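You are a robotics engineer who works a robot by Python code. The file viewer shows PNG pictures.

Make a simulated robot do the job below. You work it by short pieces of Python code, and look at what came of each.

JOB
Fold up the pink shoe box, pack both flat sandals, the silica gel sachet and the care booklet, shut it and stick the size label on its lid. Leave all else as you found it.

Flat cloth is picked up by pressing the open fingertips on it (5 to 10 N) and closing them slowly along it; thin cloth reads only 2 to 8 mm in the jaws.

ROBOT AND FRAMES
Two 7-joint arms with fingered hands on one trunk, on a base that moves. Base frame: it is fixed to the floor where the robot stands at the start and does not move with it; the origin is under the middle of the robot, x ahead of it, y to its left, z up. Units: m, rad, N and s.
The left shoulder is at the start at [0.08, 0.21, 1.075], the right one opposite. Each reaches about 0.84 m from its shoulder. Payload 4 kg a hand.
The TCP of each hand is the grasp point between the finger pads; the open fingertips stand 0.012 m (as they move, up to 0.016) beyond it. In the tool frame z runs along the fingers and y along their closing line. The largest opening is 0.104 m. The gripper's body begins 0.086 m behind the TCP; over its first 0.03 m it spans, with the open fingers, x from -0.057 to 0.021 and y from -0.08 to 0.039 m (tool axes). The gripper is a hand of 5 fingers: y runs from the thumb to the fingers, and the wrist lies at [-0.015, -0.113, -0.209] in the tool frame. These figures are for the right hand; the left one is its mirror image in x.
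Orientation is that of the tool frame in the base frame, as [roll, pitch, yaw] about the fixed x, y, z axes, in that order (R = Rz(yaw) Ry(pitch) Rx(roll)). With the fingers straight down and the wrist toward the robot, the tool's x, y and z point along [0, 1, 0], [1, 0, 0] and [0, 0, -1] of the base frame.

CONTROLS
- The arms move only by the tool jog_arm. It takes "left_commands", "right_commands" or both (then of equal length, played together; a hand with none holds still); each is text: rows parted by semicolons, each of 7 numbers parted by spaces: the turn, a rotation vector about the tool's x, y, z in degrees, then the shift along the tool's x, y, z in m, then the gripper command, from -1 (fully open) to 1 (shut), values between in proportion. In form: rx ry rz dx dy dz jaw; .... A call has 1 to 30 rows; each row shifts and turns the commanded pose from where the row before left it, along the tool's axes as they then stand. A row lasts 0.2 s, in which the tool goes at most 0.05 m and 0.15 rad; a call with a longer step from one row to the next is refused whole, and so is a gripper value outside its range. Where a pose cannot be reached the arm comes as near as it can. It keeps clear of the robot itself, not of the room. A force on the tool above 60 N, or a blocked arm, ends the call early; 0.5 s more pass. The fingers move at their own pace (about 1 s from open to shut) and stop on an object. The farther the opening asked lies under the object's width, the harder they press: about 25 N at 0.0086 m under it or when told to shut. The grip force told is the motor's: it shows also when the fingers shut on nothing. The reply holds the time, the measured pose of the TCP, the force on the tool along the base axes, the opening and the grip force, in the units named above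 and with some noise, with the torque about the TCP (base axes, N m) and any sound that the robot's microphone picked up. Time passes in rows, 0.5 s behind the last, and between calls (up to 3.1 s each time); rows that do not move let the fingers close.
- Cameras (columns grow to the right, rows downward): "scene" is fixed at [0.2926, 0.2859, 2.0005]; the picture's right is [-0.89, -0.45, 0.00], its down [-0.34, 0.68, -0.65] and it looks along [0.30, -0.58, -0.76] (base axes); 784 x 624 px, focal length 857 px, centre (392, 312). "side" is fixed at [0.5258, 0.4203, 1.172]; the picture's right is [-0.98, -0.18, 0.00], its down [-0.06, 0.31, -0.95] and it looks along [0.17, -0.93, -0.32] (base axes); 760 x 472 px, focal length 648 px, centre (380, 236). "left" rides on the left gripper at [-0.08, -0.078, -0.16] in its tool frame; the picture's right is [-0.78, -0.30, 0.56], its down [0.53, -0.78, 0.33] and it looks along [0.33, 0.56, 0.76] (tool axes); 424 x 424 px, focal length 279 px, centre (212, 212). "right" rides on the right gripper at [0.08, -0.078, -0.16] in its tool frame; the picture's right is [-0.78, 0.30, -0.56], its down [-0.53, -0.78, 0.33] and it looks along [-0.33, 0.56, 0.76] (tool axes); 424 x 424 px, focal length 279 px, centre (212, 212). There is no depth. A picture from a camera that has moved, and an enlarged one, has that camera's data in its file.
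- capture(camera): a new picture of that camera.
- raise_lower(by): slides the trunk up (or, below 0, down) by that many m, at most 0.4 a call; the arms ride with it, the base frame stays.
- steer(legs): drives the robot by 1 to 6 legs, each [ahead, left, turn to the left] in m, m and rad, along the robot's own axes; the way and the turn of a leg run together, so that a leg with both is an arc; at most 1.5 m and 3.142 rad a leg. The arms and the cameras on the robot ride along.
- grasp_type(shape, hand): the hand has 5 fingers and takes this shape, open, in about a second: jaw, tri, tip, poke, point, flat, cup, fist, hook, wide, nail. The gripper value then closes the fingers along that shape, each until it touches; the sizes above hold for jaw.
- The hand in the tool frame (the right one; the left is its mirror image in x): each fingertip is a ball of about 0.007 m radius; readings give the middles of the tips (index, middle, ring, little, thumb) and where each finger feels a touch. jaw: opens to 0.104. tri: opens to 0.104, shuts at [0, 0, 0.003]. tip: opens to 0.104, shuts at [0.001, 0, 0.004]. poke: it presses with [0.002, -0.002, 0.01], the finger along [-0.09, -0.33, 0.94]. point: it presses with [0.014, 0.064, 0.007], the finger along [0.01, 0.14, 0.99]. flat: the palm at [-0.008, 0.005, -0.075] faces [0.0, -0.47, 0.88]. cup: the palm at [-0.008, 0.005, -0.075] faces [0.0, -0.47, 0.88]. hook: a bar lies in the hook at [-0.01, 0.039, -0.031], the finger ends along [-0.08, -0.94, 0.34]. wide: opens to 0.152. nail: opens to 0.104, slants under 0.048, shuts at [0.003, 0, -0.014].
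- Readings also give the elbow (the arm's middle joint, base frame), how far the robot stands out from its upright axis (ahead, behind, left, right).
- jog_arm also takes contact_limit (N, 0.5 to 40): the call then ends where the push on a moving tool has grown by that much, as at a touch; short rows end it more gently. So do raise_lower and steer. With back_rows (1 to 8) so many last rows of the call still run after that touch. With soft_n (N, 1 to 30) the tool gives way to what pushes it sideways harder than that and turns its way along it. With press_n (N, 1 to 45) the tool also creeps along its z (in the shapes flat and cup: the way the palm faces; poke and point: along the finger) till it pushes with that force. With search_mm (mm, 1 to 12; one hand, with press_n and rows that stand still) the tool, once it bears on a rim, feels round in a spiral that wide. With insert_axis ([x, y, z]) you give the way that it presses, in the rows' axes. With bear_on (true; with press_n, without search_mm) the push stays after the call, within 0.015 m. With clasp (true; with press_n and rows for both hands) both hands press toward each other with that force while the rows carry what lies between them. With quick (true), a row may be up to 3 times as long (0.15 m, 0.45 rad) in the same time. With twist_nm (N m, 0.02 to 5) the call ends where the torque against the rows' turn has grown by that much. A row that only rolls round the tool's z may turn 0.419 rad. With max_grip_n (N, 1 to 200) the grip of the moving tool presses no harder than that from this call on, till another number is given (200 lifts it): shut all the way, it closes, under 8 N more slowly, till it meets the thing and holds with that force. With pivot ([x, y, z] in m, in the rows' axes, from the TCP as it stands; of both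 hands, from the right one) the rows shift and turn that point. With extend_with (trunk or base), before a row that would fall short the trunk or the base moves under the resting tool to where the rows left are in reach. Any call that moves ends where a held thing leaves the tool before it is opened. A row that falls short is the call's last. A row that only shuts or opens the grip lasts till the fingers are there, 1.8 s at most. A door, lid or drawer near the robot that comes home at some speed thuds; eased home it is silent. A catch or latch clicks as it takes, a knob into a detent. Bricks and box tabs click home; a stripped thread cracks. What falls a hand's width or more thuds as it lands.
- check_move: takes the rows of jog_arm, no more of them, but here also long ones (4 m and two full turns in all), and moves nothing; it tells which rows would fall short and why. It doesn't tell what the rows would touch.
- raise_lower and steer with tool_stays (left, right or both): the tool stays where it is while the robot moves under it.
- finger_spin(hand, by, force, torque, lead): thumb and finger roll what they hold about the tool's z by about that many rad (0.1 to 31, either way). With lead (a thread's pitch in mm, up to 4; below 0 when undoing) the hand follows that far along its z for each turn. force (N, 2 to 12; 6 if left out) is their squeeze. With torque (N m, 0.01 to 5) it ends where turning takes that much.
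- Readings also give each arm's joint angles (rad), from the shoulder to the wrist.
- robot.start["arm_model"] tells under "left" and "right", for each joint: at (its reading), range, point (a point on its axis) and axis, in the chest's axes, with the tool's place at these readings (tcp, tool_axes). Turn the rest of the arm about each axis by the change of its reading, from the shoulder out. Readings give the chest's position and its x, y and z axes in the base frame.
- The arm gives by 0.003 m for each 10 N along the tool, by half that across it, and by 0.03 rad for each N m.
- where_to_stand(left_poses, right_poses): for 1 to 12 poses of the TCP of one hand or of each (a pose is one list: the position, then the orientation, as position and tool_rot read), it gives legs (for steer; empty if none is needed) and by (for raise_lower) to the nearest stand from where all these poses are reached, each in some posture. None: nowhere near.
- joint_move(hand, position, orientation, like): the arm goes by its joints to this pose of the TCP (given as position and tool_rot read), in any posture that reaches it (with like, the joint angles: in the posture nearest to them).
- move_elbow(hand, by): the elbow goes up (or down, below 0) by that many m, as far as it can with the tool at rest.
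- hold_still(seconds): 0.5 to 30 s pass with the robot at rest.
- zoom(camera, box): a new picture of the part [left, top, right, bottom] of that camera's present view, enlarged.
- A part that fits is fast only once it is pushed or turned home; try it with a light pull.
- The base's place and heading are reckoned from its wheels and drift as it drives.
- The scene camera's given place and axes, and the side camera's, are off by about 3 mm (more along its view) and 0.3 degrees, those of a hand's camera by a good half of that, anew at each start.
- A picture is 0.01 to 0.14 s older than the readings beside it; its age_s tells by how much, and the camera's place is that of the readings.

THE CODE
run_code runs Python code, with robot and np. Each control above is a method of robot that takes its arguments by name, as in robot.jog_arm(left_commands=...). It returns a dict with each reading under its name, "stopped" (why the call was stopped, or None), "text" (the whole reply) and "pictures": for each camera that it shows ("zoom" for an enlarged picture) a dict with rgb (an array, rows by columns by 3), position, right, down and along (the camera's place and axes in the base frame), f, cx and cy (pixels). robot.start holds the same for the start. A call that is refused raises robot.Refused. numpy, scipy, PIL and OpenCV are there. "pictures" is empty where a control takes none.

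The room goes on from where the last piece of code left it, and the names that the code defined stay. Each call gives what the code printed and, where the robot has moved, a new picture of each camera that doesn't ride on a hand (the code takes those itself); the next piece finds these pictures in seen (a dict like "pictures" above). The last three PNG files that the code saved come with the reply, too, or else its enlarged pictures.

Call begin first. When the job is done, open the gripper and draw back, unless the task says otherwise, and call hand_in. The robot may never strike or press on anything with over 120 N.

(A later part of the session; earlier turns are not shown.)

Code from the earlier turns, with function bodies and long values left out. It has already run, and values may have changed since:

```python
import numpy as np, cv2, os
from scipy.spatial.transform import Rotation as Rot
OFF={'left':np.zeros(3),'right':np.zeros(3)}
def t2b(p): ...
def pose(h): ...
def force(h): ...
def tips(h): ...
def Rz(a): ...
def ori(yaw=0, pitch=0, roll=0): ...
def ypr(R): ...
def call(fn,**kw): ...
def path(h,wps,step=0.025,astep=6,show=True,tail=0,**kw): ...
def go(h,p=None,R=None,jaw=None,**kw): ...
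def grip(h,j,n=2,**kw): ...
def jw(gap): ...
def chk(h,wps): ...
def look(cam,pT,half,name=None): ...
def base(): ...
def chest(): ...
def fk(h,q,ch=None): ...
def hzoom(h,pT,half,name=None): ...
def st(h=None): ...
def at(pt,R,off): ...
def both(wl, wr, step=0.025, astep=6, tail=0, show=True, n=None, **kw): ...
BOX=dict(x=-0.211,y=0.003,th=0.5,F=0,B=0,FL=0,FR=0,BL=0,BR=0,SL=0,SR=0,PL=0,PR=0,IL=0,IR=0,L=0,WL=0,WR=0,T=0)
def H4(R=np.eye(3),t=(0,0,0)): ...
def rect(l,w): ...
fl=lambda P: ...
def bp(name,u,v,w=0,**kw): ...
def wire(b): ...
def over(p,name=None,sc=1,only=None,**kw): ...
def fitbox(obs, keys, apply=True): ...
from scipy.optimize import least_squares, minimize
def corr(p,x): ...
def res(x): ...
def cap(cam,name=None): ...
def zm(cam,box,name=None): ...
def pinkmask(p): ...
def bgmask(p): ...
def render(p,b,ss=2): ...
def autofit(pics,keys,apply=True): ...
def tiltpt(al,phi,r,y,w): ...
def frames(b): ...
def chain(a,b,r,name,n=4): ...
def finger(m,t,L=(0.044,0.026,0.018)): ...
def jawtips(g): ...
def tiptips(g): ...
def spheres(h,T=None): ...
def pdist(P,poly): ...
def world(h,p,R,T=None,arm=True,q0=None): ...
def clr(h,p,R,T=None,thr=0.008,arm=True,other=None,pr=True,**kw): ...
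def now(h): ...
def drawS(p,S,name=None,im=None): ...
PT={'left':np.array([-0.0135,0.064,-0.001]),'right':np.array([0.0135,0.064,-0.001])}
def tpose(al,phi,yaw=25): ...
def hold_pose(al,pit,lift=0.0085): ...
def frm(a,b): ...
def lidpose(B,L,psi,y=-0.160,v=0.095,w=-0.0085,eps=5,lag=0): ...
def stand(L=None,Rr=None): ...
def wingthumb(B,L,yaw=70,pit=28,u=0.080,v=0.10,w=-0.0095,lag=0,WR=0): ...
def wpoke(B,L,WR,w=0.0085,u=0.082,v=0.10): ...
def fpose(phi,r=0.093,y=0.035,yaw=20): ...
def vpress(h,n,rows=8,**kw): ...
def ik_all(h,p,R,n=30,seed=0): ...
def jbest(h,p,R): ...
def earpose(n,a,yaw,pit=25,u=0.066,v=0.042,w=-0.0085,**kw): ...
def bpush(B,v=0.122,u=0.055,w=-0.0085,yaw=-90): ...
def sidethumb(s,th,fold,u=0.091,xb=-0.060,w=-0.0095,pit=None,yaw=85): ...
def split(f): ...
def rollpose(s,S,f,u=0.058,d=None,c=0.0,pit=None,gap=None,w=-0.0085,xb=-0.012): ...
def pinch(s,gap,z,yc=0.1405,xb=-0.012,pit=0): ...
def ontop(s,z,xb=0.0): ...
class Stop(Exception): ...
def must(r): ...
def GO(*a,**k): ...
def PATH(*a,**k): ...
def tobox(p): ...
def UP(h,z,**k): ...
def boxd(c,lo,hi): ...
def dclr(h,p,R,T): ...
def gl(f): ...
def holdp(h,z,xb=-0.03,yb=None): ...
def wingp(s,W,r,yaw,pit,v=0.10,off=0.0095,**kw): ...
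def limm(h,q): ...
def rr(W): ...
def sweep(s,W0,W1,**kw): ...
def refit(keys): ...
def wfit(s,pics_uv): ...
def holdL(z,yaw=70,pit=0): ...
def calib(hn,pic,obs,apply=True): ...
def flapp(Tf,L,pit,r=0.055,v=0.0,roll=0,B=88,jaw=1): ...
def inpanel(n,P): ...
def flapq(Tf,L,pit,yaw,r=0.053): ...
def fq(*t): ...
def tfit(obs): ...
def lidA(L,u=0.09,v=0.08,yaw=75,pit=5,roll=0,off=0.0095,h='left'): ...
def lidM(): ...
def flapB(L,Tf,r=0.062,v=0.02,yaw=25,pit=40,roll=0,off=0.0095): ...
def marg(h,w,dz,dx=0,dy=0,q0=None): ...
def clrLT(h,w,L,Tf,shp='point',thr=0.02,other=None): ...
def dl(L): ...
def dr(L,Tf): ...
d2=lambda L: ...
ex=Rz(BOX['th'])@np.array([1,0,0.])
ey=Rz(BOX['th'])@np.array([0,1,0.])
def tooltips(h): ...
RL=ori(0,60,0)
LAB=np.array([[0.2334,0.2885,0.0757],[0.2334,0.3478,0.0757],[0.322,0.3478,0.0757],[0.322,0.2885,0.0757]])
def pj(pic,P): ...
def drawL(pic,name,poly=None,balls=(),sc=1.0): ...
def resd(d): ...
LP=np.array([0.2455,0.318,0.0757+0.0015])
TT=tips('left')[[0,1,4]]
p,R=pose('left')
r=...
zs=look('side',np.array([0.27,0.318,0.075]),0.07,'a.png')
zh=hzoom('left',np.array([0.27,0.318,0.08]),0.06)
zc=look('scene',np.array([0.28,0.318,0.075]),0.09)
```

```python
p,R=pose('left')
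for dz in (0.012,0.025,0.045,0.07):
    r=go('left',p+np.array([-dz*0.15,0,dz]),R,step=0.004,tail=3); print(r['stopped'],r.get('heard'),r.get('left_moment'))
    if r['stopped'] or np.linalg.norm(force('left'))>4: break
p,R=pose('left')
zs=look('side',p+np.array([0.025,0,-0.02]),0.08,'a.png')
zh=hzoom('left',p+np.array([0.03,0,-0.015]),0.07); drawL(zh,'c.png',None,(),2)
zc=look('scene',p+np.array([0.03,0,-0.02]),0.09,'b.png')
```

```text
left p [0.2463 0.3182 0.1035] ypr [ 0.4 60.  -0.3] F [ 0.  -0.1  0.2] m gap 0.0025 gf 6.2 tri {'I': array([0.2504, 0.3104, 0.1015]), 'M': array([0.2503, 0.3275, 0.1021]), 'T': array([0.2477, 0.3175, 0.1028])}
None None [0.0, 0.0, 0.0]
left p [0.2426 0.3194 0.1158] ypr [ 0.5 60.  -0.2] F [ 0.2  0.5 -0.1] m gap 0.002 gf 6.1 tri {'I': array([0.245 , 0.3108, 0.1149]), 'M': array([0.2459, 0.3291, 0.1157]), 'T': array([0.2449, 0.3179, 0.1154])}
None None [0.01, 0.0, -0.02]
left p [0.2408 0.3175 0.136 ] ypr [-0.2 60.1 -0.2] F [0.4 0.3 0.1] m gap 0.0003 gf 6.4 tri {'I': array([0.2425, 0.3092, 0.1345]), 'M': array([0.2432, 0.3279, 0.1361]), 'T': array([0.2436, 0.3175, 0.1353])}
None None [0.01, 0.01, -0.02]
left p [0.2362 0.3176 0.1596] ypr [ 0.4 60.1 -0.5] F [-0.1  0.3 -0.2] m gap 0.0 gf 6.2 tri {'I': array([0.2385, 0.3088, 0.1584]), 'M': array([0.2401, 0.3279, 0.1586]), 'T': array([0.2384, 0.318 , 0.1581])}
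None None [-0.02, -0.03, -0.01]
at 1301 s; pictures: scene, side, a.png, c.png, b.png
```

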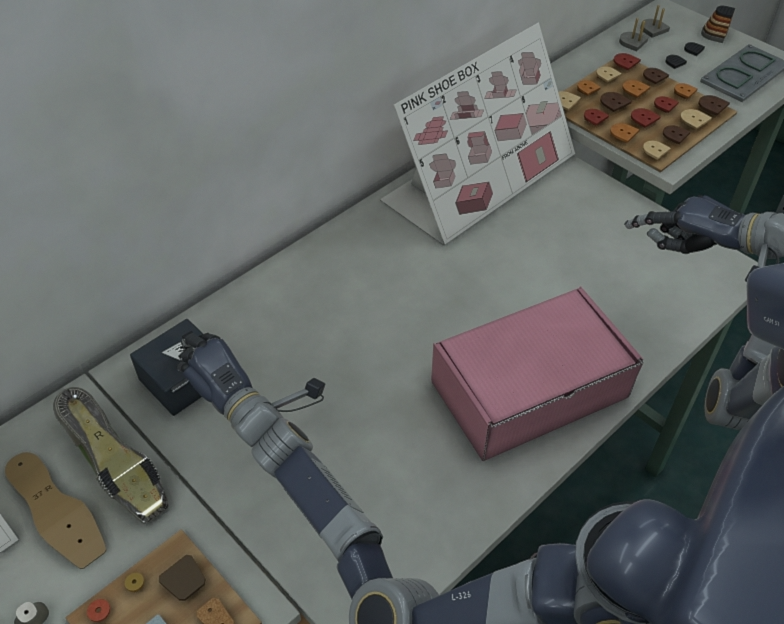

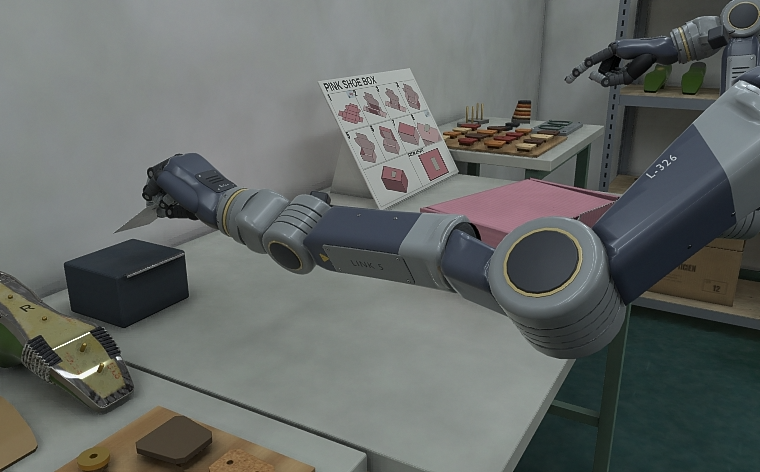

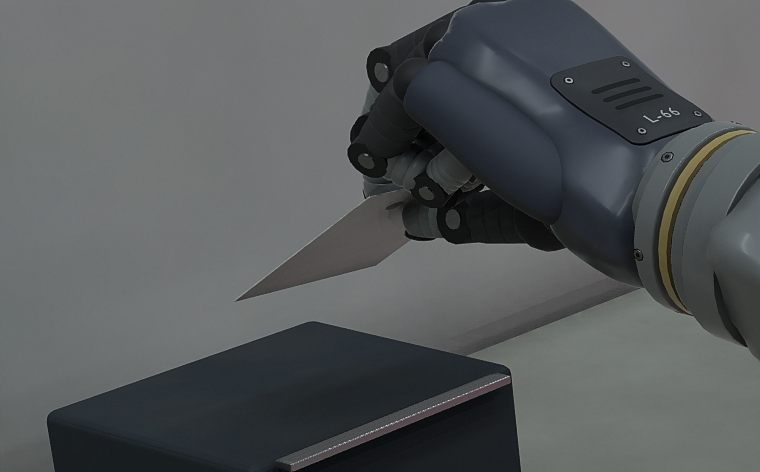

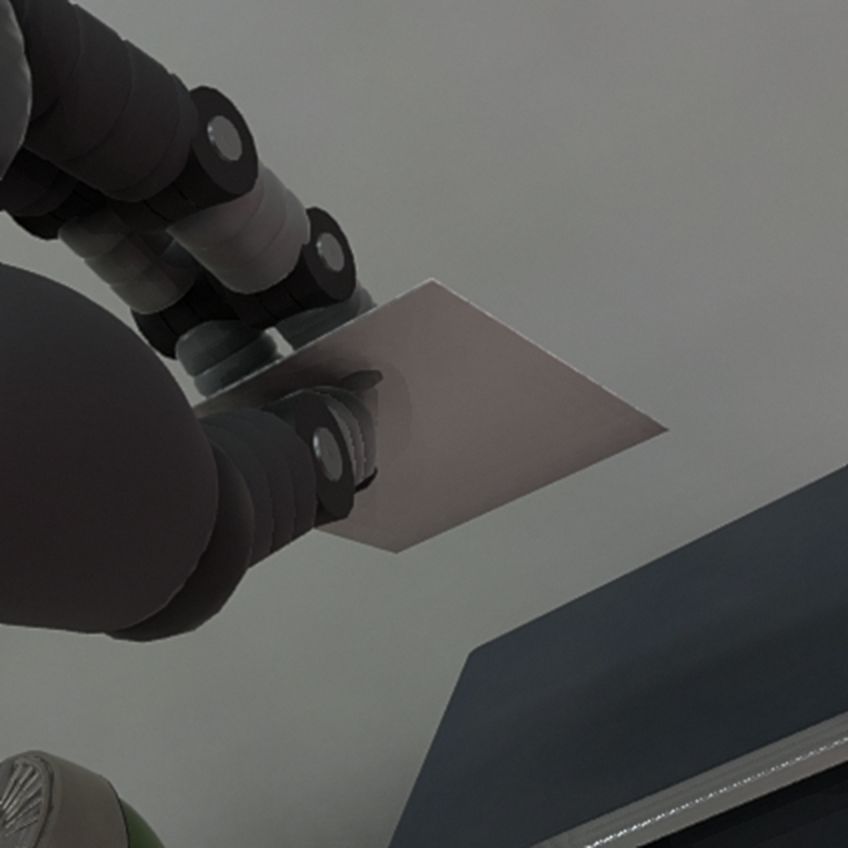

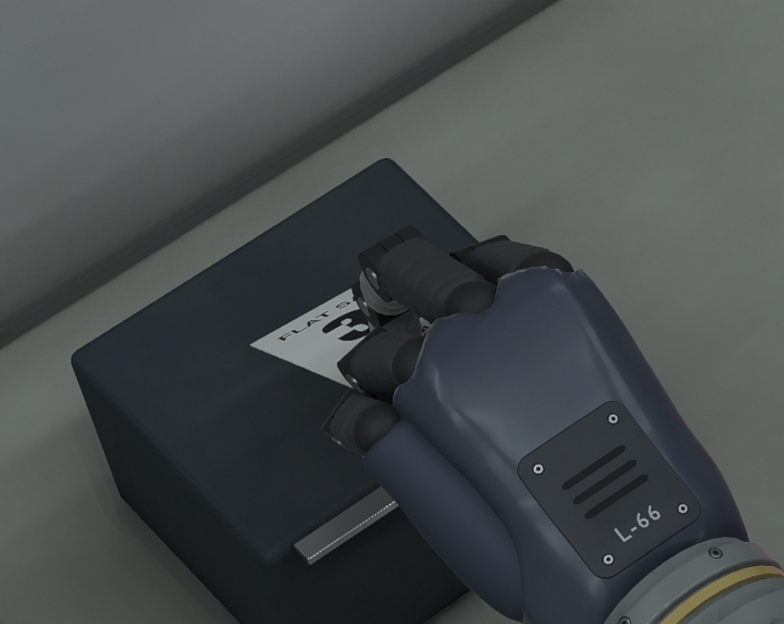

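```python
print(tooltips('left')[[0,1,4]])
LW,LL=0.0593,0.0886
def labpts(x):  # x: centre(3), rotvec(3) ; corners: near-right, near-left, far-left, far-right
    Rl=Rot.from_rotvec(x[3:]).as_matrix()
    return np.array([x[:3]+Rl@np.array([a*LL/2,b*LW/2,0]) for a,b in ((-1,-1),(-1,1),(1,1),(1,-1))]),Rl
def fitlab(obs,x0):
    def rs(x):
        C,_=labpts(x); o=[]
        for pic,i,uv,sc_,w in obs:
            q,k=pj(pic,C[i]); o+=list(w*((q+0.5)*sc_-0.5-np.array(uv))/(k*sc_)*1000)
        return np.array(o)
    s=least_squares(rs,x0,x_scale=[1e-3]*3+[0.01]*3); C,Rl=labpts(s.x)
    print('res',np.round(s.fun,1)); print('corners',np.round(C,4).tolist()); print('ypr',np.round(Rot.from_matrix(Rl).as_euler('ZYX',degrees=True),1))
    return s.x
print(zh['position'], t2b(pose('left')[0]+pose('left')[1]@np.array([-0.08,-0.078,-0.16])))
x0=np.r_[0.265,0.318,0.14,0,0.6,0]
xl=fitlab([(zs,2,(235,301),1,1),(zs,3,(376,266),1,1),(zs,1,(371,196),1,0.5),(zc,2,(250,344),1,1),(zh,0,(433,279),2,1),(zh,3,(669,430),2,1),(zh,2,(396,552),2,1)],x0)
```

```text
[[-0.0093  0.0046  0.0043]
 [ 0.009   0.0067  0.0027]
 [-0.0003 -0.0057  0.0023]]
[ 0.7462 -0.3274  0.9598] [ 0.7462 -0.3303  0.9581]
res [-1.1 -1.6 -0.5 -1.8 -0.3 -1.1  1.   1.3  0.1  0.6  1.1  0.9  0.5  0.9]
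corners [[0.222, 0.2899, 0.1662], [0.2244, 0.349, 0.1695], [0.2987, 0.3488, 0.1212], [0.2963, 0.2896, 0.1179]]
ypr [-0.2 33.   3.9]
at 1301 s; pictures: none, as the robot has not moved
```

```python
p,R=pose('left'); C,Rl=labpts(xl); Ct=(C-p)@R; print(np.round(Ct,4))
c0,Rc0=chest(); print(base(),c0)
def boxp(xb,yb,z): return np.array([BOX['x'],BOX['y'],0])+ex*xb+ey*yb+np.array([0,0,z])
print(tobox(bp('L',0,0,0)),tobox(bp('L',0.172,0,0)))
RP=Rz(BOX['th'])@ori(0,55,0)
wL=(boxp(-0.027,-0.02,0.124),RP)
def rpress(xb,yb,z,yaw=95,pit=10,roll=0):
    R=Rz(BOX['th'])@ori(yaw,pit,roll); return (at(boxp(xb,yb,z),R,PT['right']),R,-1)
print(PT)
b0=base()[0]
for bx in (-0.68,-0.72,-0.76):
  for by in (-0.05,-0.12):
    for cz in (1.15,1.23):
        d=(cz-base()[2],bx-b0[0],by-b0[1])
        q,e,lm=marg('left',wL,*d); P,Rt,pts,axs=fk('left',q,(c0+np.array([d[1],d[2],d[0]]),Rc0))
        o=[]
        for yaw,pit in ((75,10),(95,10),(95,25),(110,10)):
            q2,e2,lm2=marg('right',rpress(0.037,-0.02,0.115,yaw,pit),*d); o.append(round(lm2,2) if e2<1e-3 else -1)
        print(bx,by,cz,round(e,3),round(lm,2),np.round(pts[3],2),o)
```

```text
[[-0.0277 -0.0015 -0.0155]
 [ 0.0314  0.0028 -0.0152]
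 [ 0.0314 -0.002   0.0733]
 [-0.0278 -0.0063  0.073 ]]
(array([-0.5646,  0.029 ]), np.float64(-0.37749165562353565), 1.1435) [-0.5614  0.0253  0.3575]
[ 0.0903 -0.      0.1075] [-0.0816 -0.      0.103 ]
{'left': array([-0.0135,  0.064 , -0.001 ]), 'right': array([ 0.0135,  0.064 , -0.001 ])}
-0.68 -0.05 1.15 0.0 0.83 [-0.54  0.21  0.08] [0.44, 0.33, 0.39, 0.27]
-0.68 -0.05 1.23 0.0 1.14 [-0.58  0.18  0.15] [0.59, 0.46, 0.49, 0.25]
-0.68 -0.12 1.15 0.0 0.71 [-0.59  0.16  0.08] [0.54, 0.43, 0.5, 0.35]
-0.68 -0.12 1.23 0.0 1.02 [-0.64  0.09  0.15] [0.7, 0.56, 0.6, 0.35]
-0.72 -0.05 1.15 0.0 0.77 [-0.54  0.21  0.09] [0.51, 0.41, 0.45, -1]
-0.72 -0.05 1.23 0.0 1.25 [-0.58  0.19  0.16] [0.66, 0.44, 0.17, -1]
-0.72 -0.12 1.15 0.0 0.69 [-0.58  0.17  0.09] [0.6, 0.5, 0.55, -1]
-0.72 -0.12 1.23 0.0 1.13 [-0.62  0.12  0.15] [0.76, 0.51, 0.35, -1]
-0.76 -0.05 1.15 0.0 0.75 [-0.55  0.2   0.1 ] [0.59, 0.09, -1, -1]
-0.76 -0.05 1.23 0.0 1.14 [-0.58  0.19  0.17] [0.73, -1, -1, -1]
-0.76 -0.12 1.15 0.0 0.68 [-0.58  0.17  0.1 ] [0.67, 0.23, 0.12, -1]
-0.76 -0.12 1.23 0.0 1.26 [-0.61  0.14  0.16] [0.77, -1, -1, -1]
at 1301 s; pictures: none, as the robot has not moved
```

```python
p,R=pose('left')
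PATH('left',[(np.array([0.19,0.31,0.19]),R),(np.array([0.07,0.27,0.19]),ori(0,56,0))],step=0.015)
must(call('raise_lower',by=0.087))
must(call('steer',legs=[[-0.125,-0.11,0]])); st(); print(base())
print(tooltips('left')[[0,1,4]])
p,R=pose('left')
zh=hzoom('left',p+R@np.array([0,0,0.03]),0.07); drawL(zh,'c.png',(R@Ct.T).T+p,(),2)
```

```text
left p [0.0695 0.2718 0.1901] ypr [ 0.3 56.2 -0.2] F [-0.1  0.3  0. ]  gap 0.0 gf 5.9 tri {'I': array([0.0721, 0.2641, 0.1884]), 'M': array([0.0727, 0.2823, 0.1892]), 'T': array([0.0721, 0.27  , 0.1887])}
left p [-0.0624  0.1597  0.2801] ypr [-0.2 56.1  0.7] F [-0.6  0.2  0.3]  gap 0.0 gf 6.0 tri {'I': array([-0.0598,  0.1511,  0.2784]), 'M': array([-0.0598,  0.1697,  0.2796]), 'T': array([-0.0602,  0.1591,  0.2783])}
right p [-0.2994 -0.4153  0.3418] ypr [10.5 30.1 -0.1] F [-0.2  0.   0.7]  gap 0.096 gf 0.1 point 
(array([-0.6893, -0.0828]), np.float64(0.1954661395072849), 1.228)
[[-0.0085  0.0058  0.0028]
 [ 0.0089  0.0075  0.0042]
 [-0.0005 -0.0057  0.0019]]
at 1307 s; pictures: scene, side, c.png
```

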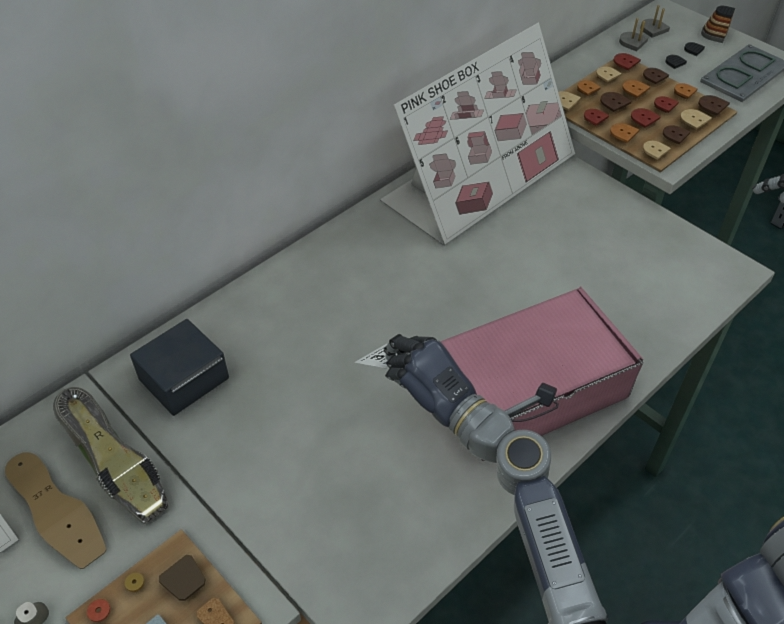

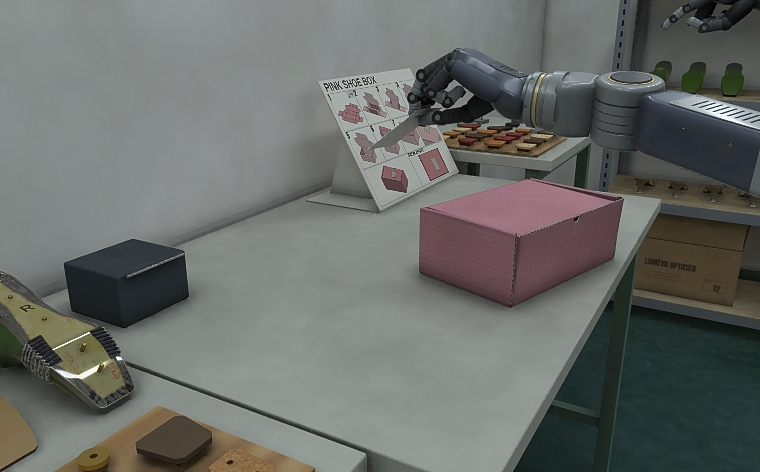

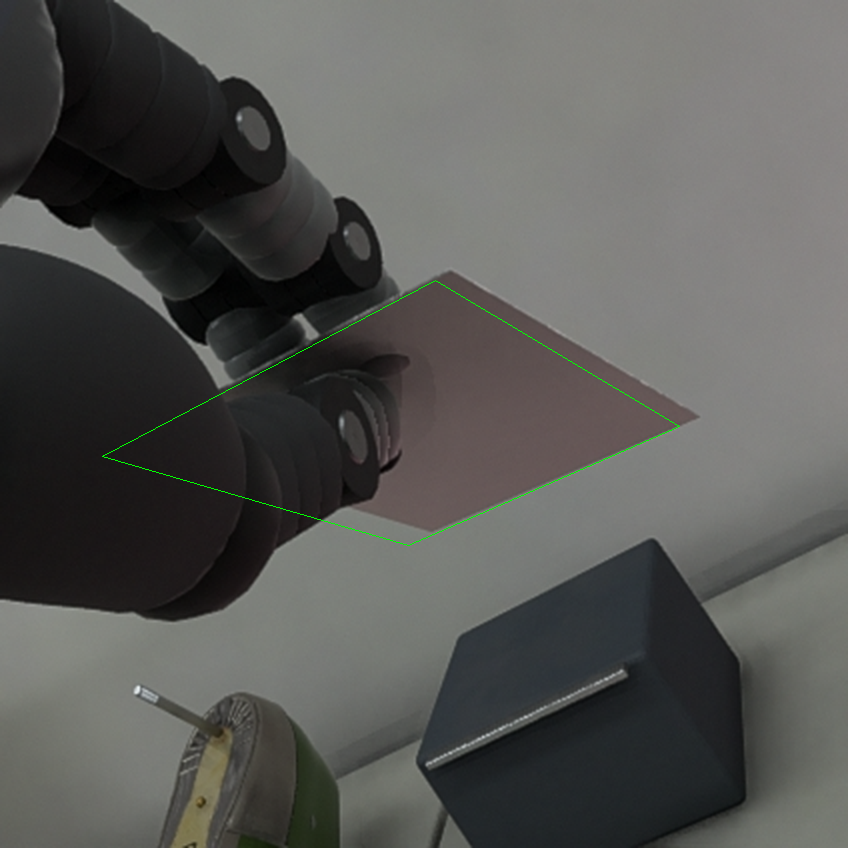

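```python
c0,Rc0=chest()
OFF['left']=np.array([0.005,-0.006,-0.0055])
FE=(Ct[2]+Ct[3])/2
def labpose(xb,yb,z,R): return boxp(xb,yb,z)-R@FE
w=[(labpose(0.046,0.06,0.17,RP),RP),(labpose(0.046,-0.02,0.132,RP),RP)]
print(chk('left',w)['text'][:40]); print(w[-1][0])
PATH('left',w,step=0.015,tail=2)
p,R=pose('left'); C=(R@Ct.T).T+p
zs=look('side',p+np.array([0.02,0,-0.03]),0.09); zc=look('scene',p+np.array([0.03,0,-0.04]),0.10)
zh=hzoom('left',p+R@np.array([0,0,0.03]),0.07)
drawL(zs,'a.png',C,tips('left')[[4]],1.3); drawL(zc,'b.png',C,tips('left')[[1]],1.3); drawL(zh,'c.png',C,(),2)
```

```text
every row is in reach
left fingertips at the last pose, as now bent (base frame): [[0.458, -0.62, 0.958], [0.47, -0.607, 0.959], [0.43, -0.557, 0.99], [0.433, -0.544, 0.992], [0.458, -0.609, 0.95]]
every row is in reach
left fingertips at
[-0.1289 -0.1184  0.1773]
left p [-0.1256 -0.1157  0.1773] ypr [-16.9  54.7  -0.6] F [ 0.4  0.2 -0.2] m gap 0.0 gf 6.0 tri {'I': array([-0.1254, -0.1252,  0.176 ]), 'M': array([-0.1199, -0.1078,  0.1766]), 'T': array([-0.1239, -0.118 ,  0.1758])}
at 1313 s; pictures: scene, side, a.png, b.png, c.png
```

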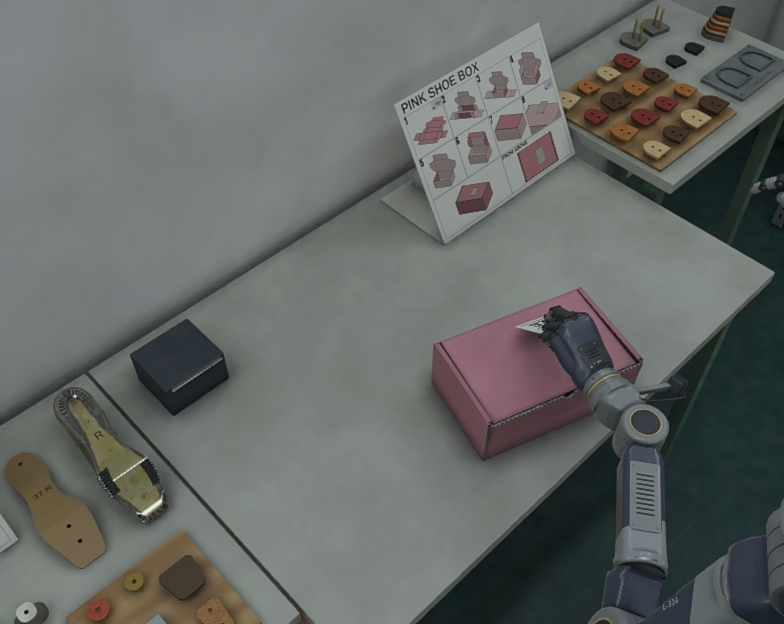

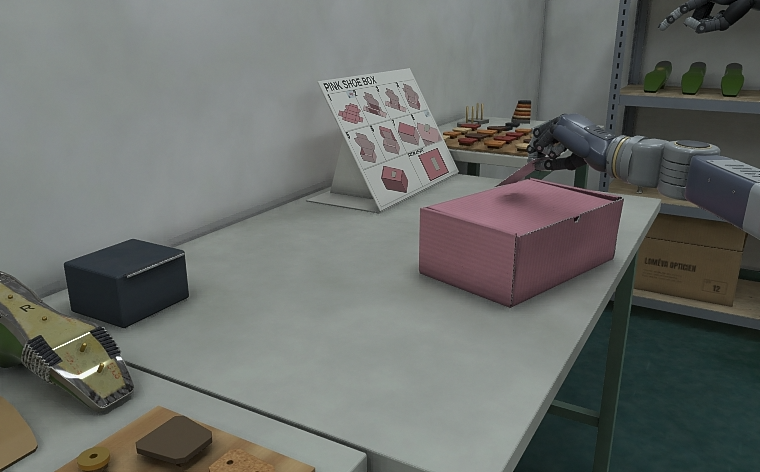

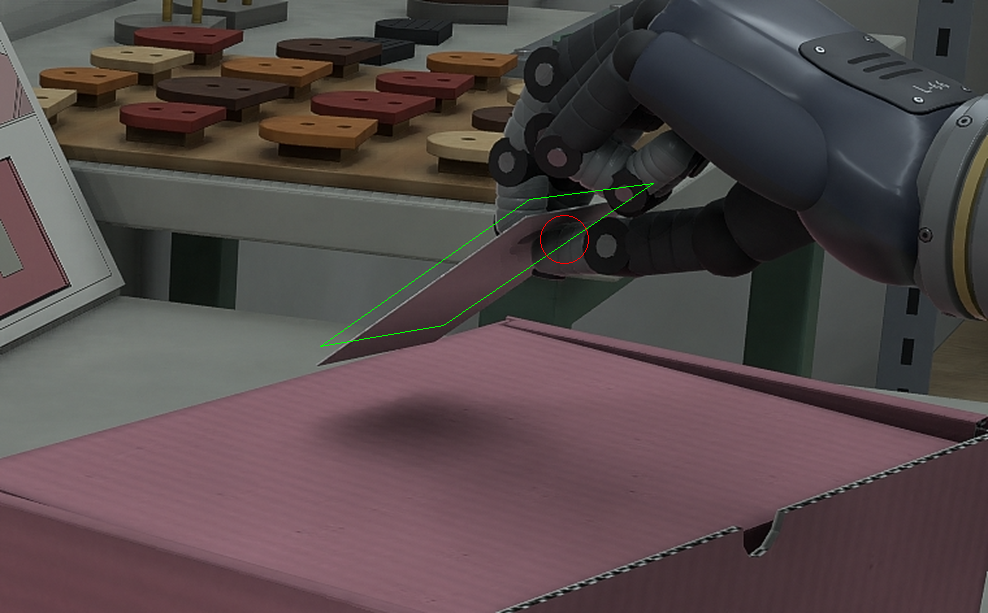

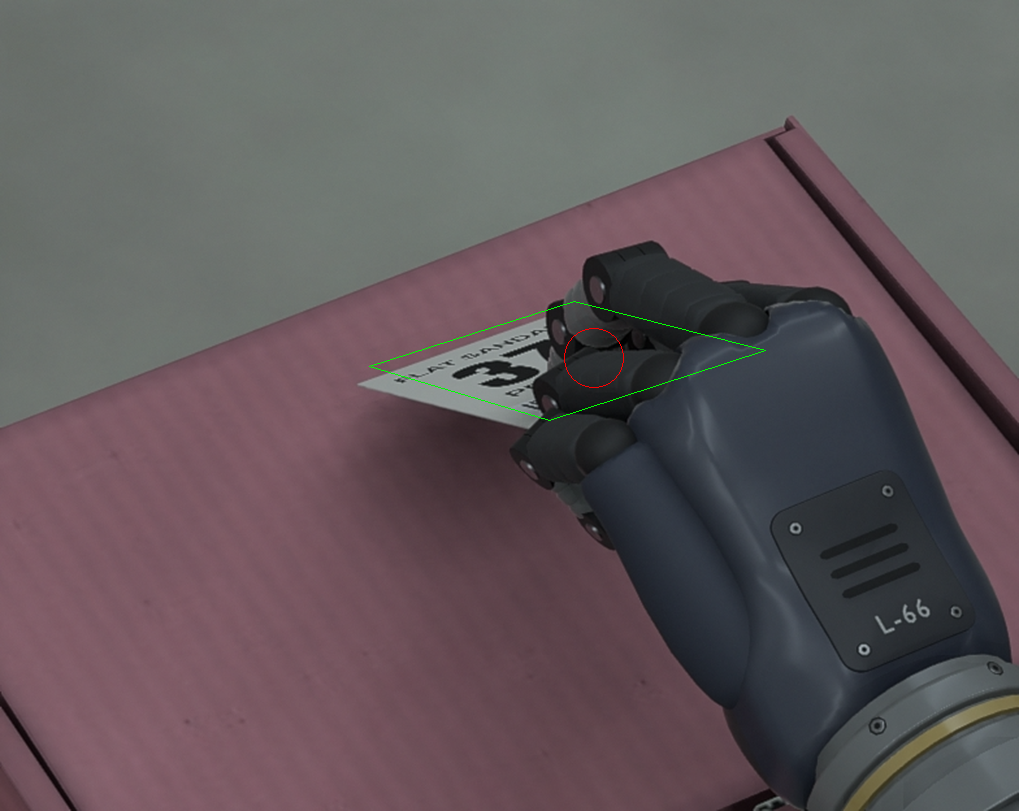

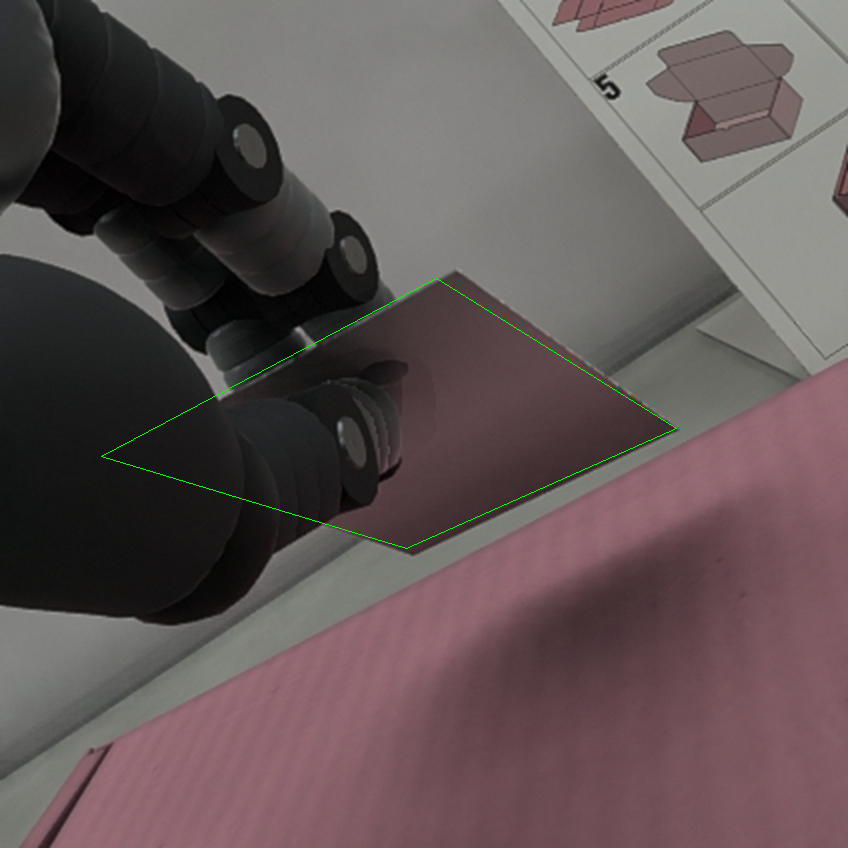

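```python
def fitlab2(obsF,obsH,x0,extra=()):
    def rs(x):
        C,_=labpts(x[:6]); d=x[6:]; o=[]
        for pic,i,uv,sc_,w in obsF:
            q,k=pj(pic,C[i]); o+=list(w*((q+0.5)*sc_-0.5-np.array(uv))/(k*sc_)*1000)
        for pic,i,uv,sc_,w in obsH:
            q,k=pj(pic,C[i]-d); o+=list(w*((q+0.5)*sc_-0.5-np.array(uv))/(k*sc_)*1000)
        for pic,P,uv,sc_,w in extra:
            q,k=pj(pic,P+d); o+=list(w*((q+0.5)*sc_-0.5-np.array(uv))/(k*sc_)*1000)
        return np.r_[o,d*50]
    s=least_squares(rs,np.r_[x0,0,0,0],x_scale=[1e-3]*3+[0.01]*3+[1e-3]*3); C,Rl=labpts(s.x[:6])
    print('res',np.round(s.fun,1)); print('corners(box)',np.round([tobox(c) for c in C],4).tolist())
    print('ypr(box)',np.round(Rot.from_matrix(Rz(BOX['th']).T@Rl).as_euler('ZYX',degrees=True),1),'hand d',np.round(s.x[6:],4))
    return s.x
x0=np.r_[C.mean(0),Rot.from_matrix(Rz(BOX['th'])@Rot.from_euler('y',38,degrees=True).as_matrix()).as_rotvec()]
xx=fitlab2([(zs,2,(318,366),1.3,1),(zs,3,(437,341),1.3,1),(zs,1,(524,217),1.3,0.7),(zc,2,(357,384),1.3,1)],
           [(zh,0,(457,270),2,1),(zh,3,(679,431),2,1),(zh,2,(413,555),2,1)],x0,[(zs,tips('left')[4],(559,251),1.3,0.7)])
C2,_=labpts(xx[:6])
drawL(zs,'a.png',C2,[tips('left')[4]+xx[6:]],1.3); drawL(zc,'b.png',C2,[tips('left')[1]+xx[6:]],1.3)
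print(np.round((C2-xx[6:]-p)@R,4))
```

```text
res [-0.7 -0.3 -0.4  0.   0.5 -0.2  0.6  0.3 -0.5  0.1  0.7 -0.1 -0.1  0.1  0.2  0.3  0.   0.2 -0.2]
corners(box) [[-0.0213, -0.0446, 0.1813], [-0.0202, 0.0146, 0.1838], [0.0486, 0.0157, 0.128], [0.0475, -0.0435, 0.1255]]
ypr(box) [ 0.9 39.1  3.1] hand d [ 0.      0.0032 -0.0033]
[[-0.0295 -0.0006 -0.0133]
 [ 0.0297  0.0023 -0.014 ]
 [ 0.0311 -0.0035  0.0744]
 [-0.0281 -0.0064  0.0751]]
at 1313 s; pictures: a.png, b.png
```

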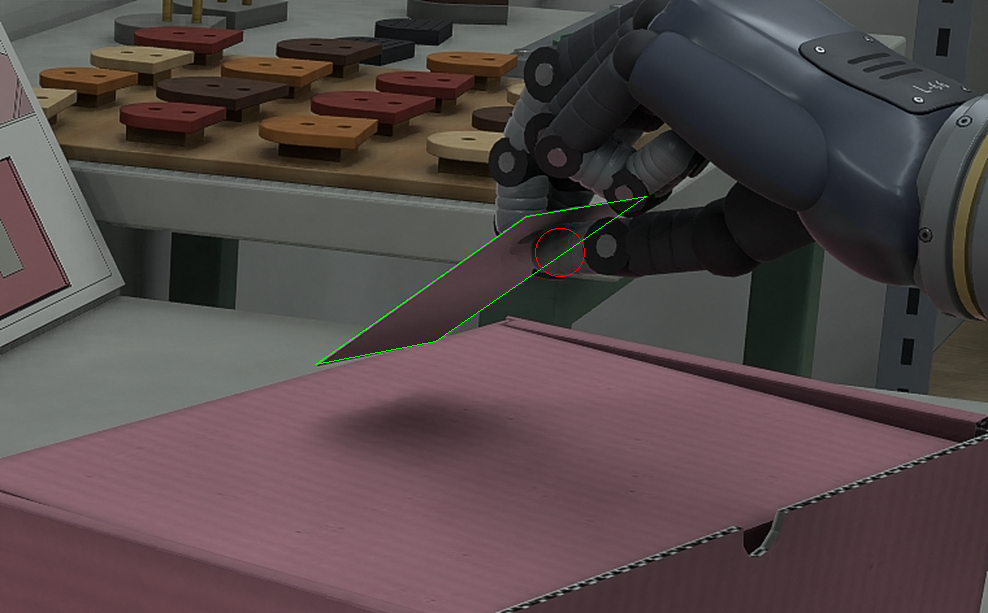

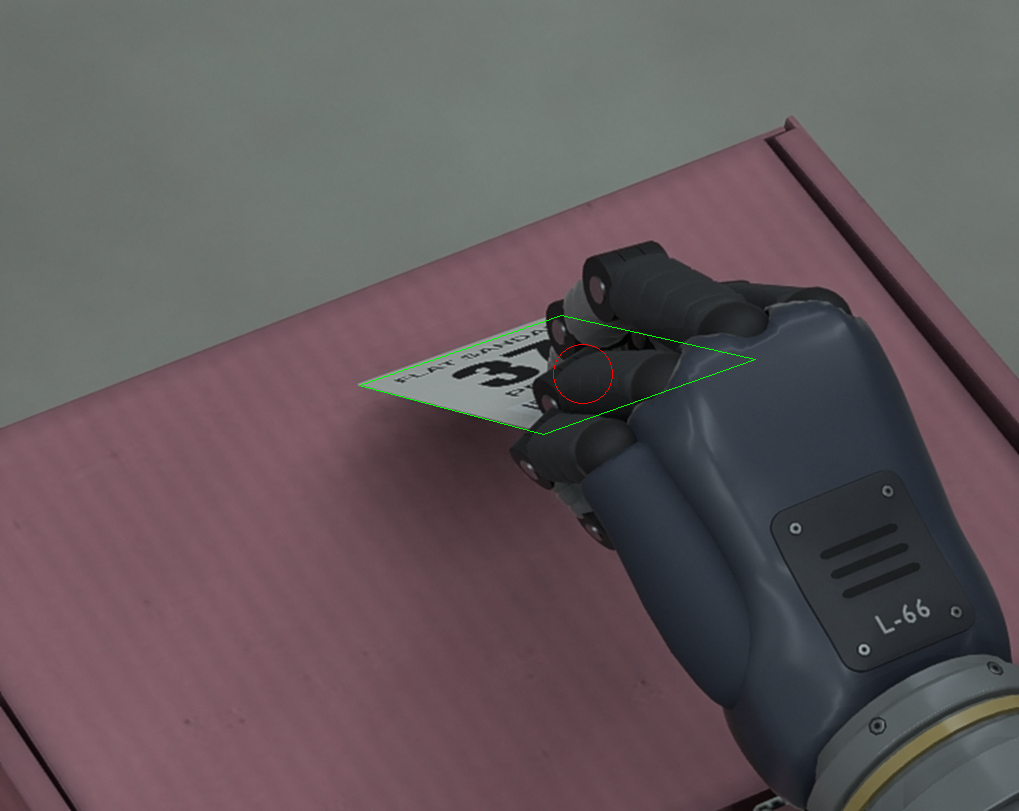

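```python
Ct=(C2-xx[6:]-p)@R; _,Rl=labpts(xx[:6]); Rlt=R.T@Rl
OFF['left']=OFF['left']-xx[6:]
FE=(Ct[2]+Ct[3])/2
RP=Rz(BOX['th'])@Rot.from_euler('y',38,degrees=True).as_matrix()@Rlt.T
print(ypr(RP))
GO('left',labpose(0.046,-0.02,0.121,RP),RP,step=0.005,tail=2)
wr=[rpress(0.04,-0.16,0.24,40,20),rpress(0.05,-0.05,0.17,75,10)]
for w in wr: print(marg('right',w,0)[1:]); clr('right',*w[:2],'point',thr=0.03,other=now('left'))
w=rpress(0.038,-0.02,0.116,75,10); clr('right',*w[:2],'point',thr=0.03,other=now('left'))
print(chk('right',wr+[w])['text'][:40])
```

```text
[-12.3  55.6  -4.9]
left p [-0.1292 -0.1166  0.1677] ypr [-12.8  56.   -4.5] F [-0.3 -0.1 -0.1] m gap 0.0 gf 6.0 tri {'I': array([-0.1289, -0.1252,  0.1666]), 'M': array([-0.1247, -0.1097,  0.1665]), 'T': array([-0.127 , -0.118 ,  0.1654])}
(np.float64(1.207267534680355e-05), 0.5671261929454177)
r [-0.171 -0.301  0.217] [22.6 20.   0. ] 
(np.float64(1.2485786963051241e-05), 0.5179560816089743)
r [-0.101 -0.224  0.158] [57.6 10.   0. ] 
r [-0.103 -0.192  0.104] [57.6 10.   0. ] I3/L:1 I2/L:17 T3/L:22 R1/L:22 M2/L:23 R2/L:23 M3/L:24 M1/L:25 R3/L:28 L1/L:28
every row is in reach
right fingertips at the last pose, as now bent (base frame): [[0.491, -0.645, 0.899], [0.444, -0.711, 0.944], [0.451, -0.725, 0.947], [0.457, -0.736, 0.952], [0.461, -0.664, 0.92]]
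every row is in reach
right fingertips a
at 1313 s; pictures: scene, side
```

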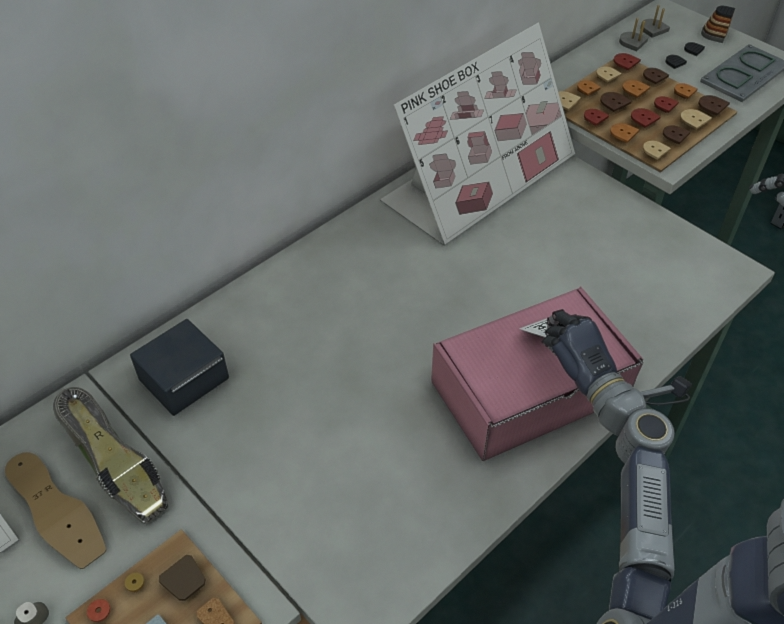

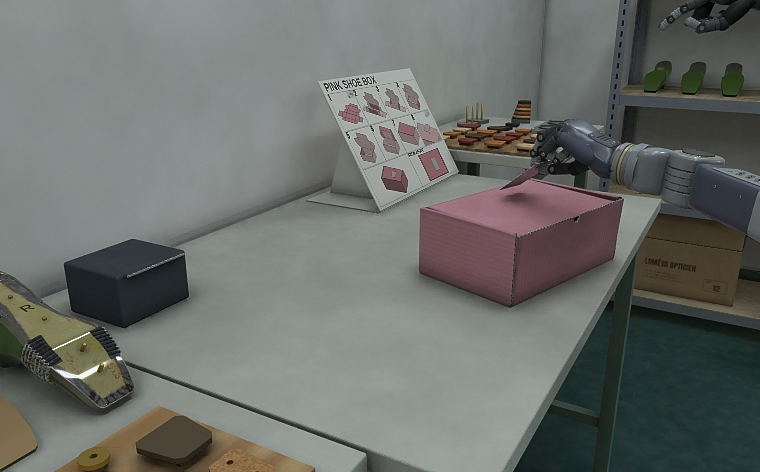

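```python
PATH('right',wr,tail=2)
p,R=pose('left'); C=(R@Ct.T).T+p
zs=look('side',boxp(0.02,-0.02,0.135),0.09); zc=look('scene',boxp(0.03,-0.02,0.125),0.10)
zh=hzoom('left',p+R@np.array([0,0,0.03]),0.07)
B_=[tips('left')[4],tips('right')[0]]
drawL(zs,'a.png',C,B_,1.3); drawL(zc,'b.png',C,B_[1:],1.3); drawL(zh,'c.png',C,B_[1:],2)
print(np.round([tobox(c) for c in C],4))
```

```text
right p [-0.1023 -0.2239  0.1563] ypr [57.3  9.9  0.3] F [0.4 0.2 0. ] m gap 0.096 gf 0.0 point 
[[-0.0236 -0.0493  0.1763]
 [-0.0235  0.01    0.1766]
 [ 0.0466  0.0101  0.1224]
 [ 0.0465 -0.0492  0.1221]]
at 1317 s; pictures: scene, side, a.png, b.png, c.png
```

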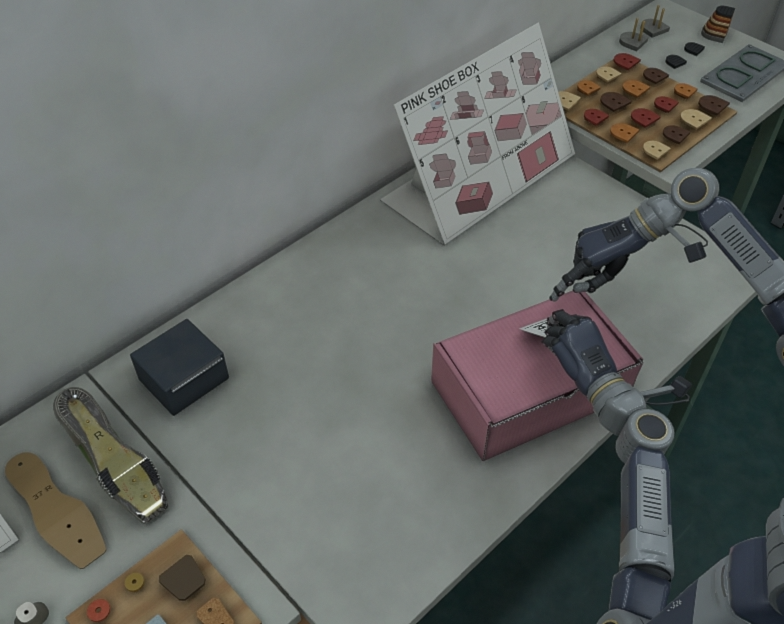

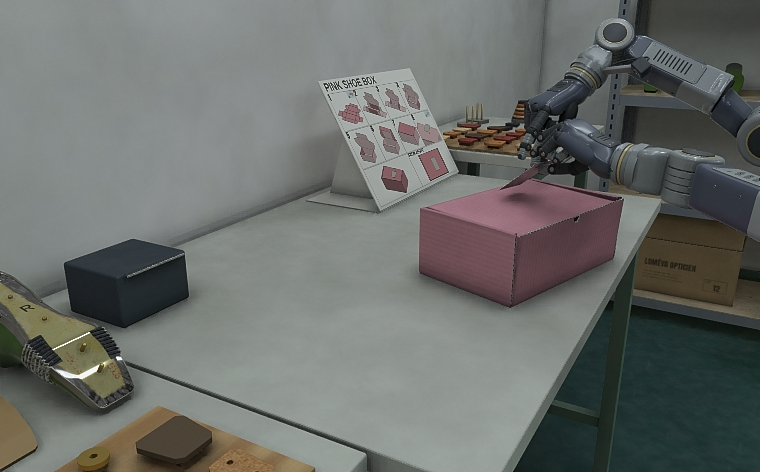

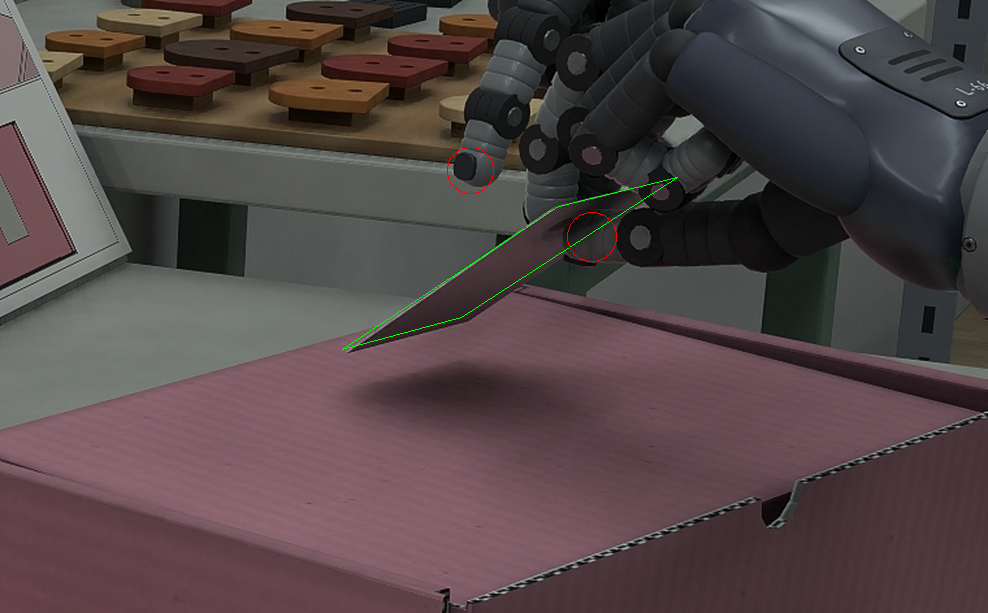

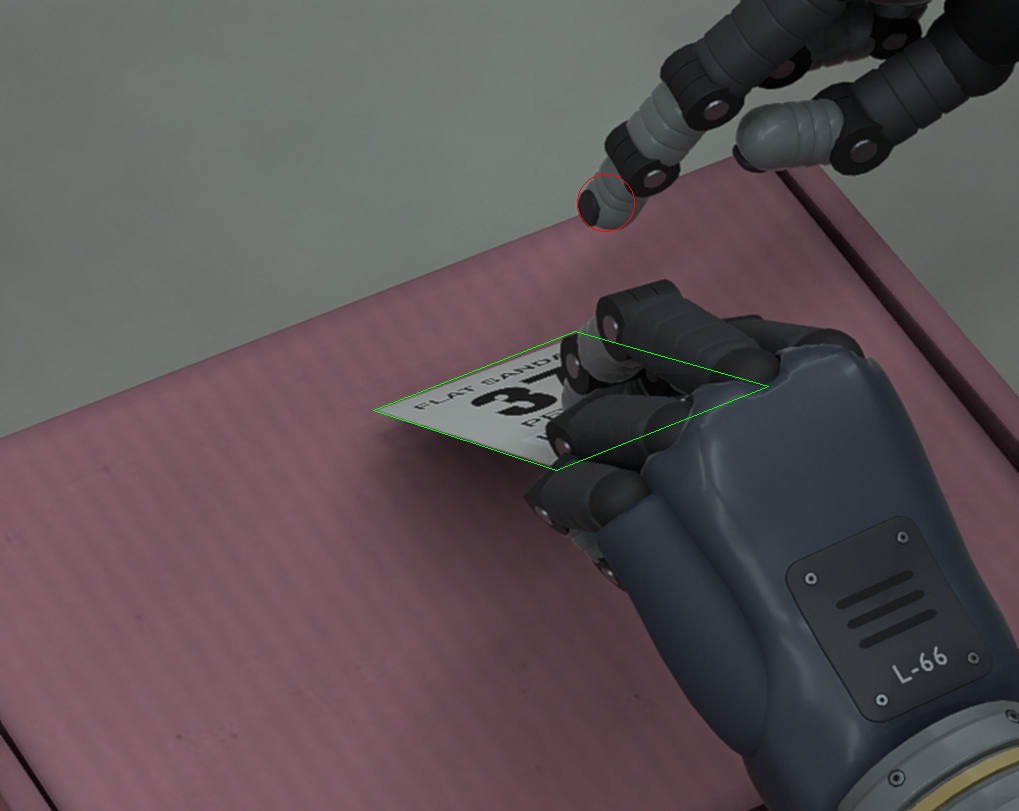

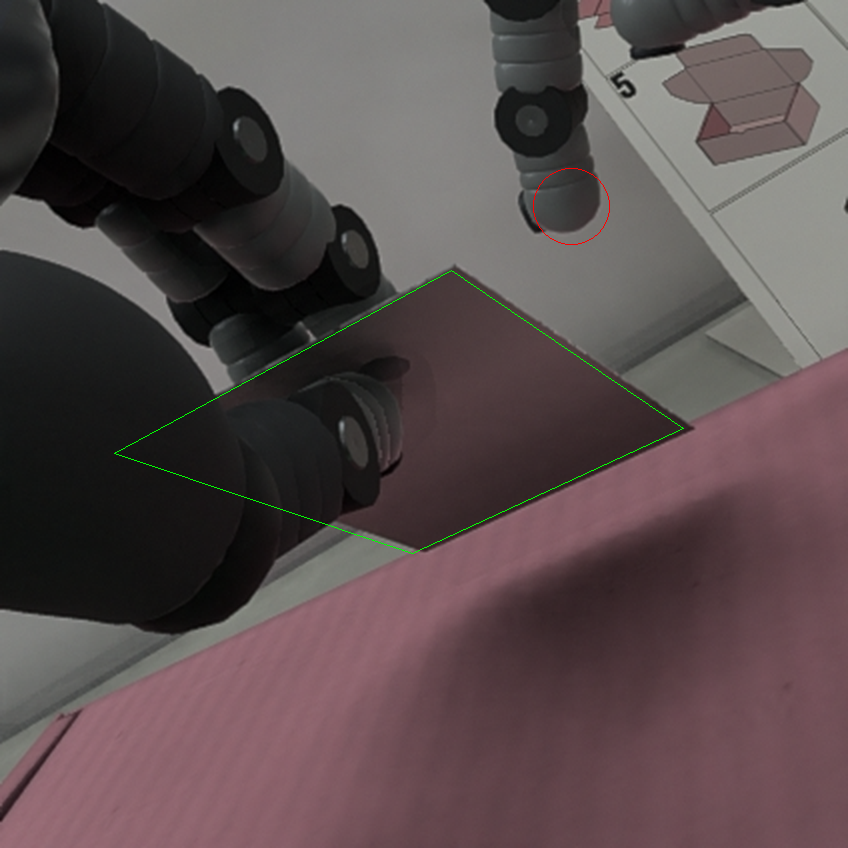

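```python
v0=Rz(BOX['th']).T@(RP@FE); rad=np.hypot(v0[0],v0[2]); print(v0,rad)
def arc(a,zf=0.107): return boxp(0.046-rad*np.cos(np.radians(a)),-0.02-v0[1],zf+rad*np.sin(np.radians(a)))
a0=np.degrees(np.arctan2(-v0[2],v0[0])); print(a0)
for a in (20,16,13): clr('left',arc(a),RP,tooltips('left'),thr=0.02)
r=PATH('left',[(arc(a0),RP),(arc(33),RP),(arc(27),RP),(arc(22),RP)],step=0.003,tail=2,contact_limit=3); print(r.get('heard'))
zs=look('side',boxp(0.02,-0.02,0.125),0.09); zc=look('scene',boxp(0.03,-0.02,0.115),0.10)
p,R=pose('left'); zh=hzoom('left',p+R@np.array([0,0.01,0.03]),0.07)
TG=np.array([boxp(0.002+a*LL/2,-0.02+b*LW/2,0.107-(0.046-0.002-a*LL/2)*0.04) for a,b in ((-1,-1),(-1,1),(1,1),(1,-1))])
drawL(zs,'a.png',TG,(),1.3); drawL(zc,'b.png',TG,(),1.3); drawL(zh,'c.png',None,(),2)
```

```text
[ 0.059   0.0003 -0.0462] 0.07494243509977054
38.04900495855336
l [-0.141 -0.113  0.133] [-12.3  55.6  -4.9] T3/L:12 T2/L:16 T1/F:19 I3/L:20 T1/L:20
l [-0.142 -0.113  0.128] [-12.3  55.6  -4.9] T3/L:7 T2/L:11 T1/F:14 I3/L:15 T1/L:15 T1/T:16 T2/F:18 M3/L:18 T2/T:19
l [-0.143 -0.112  0.124] [-12.3  55.6  -4.9] T3/L:3 T2/L:7 T1/F:10 I3/L:11 T1/L:11 T1/T:12 T2/F:14 M3/L:15 T2/T:15
left p [-0.1377 -0.1123  0.1332] ypr [-12.3  55.7  -5.3] F [-0.7 -0.   0.6] m gap 0.0 gf 5.8 tri {'I': array([-0.137 , -0.1226,  0.1302]), 'M': array([-0.1311, -0.1062,  0.1304]), 'T': array([-0.1381, -0.1136,  0.1322])}
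None
at 1321 s; pictures: scene, side, a.png, b.png, c.png
```

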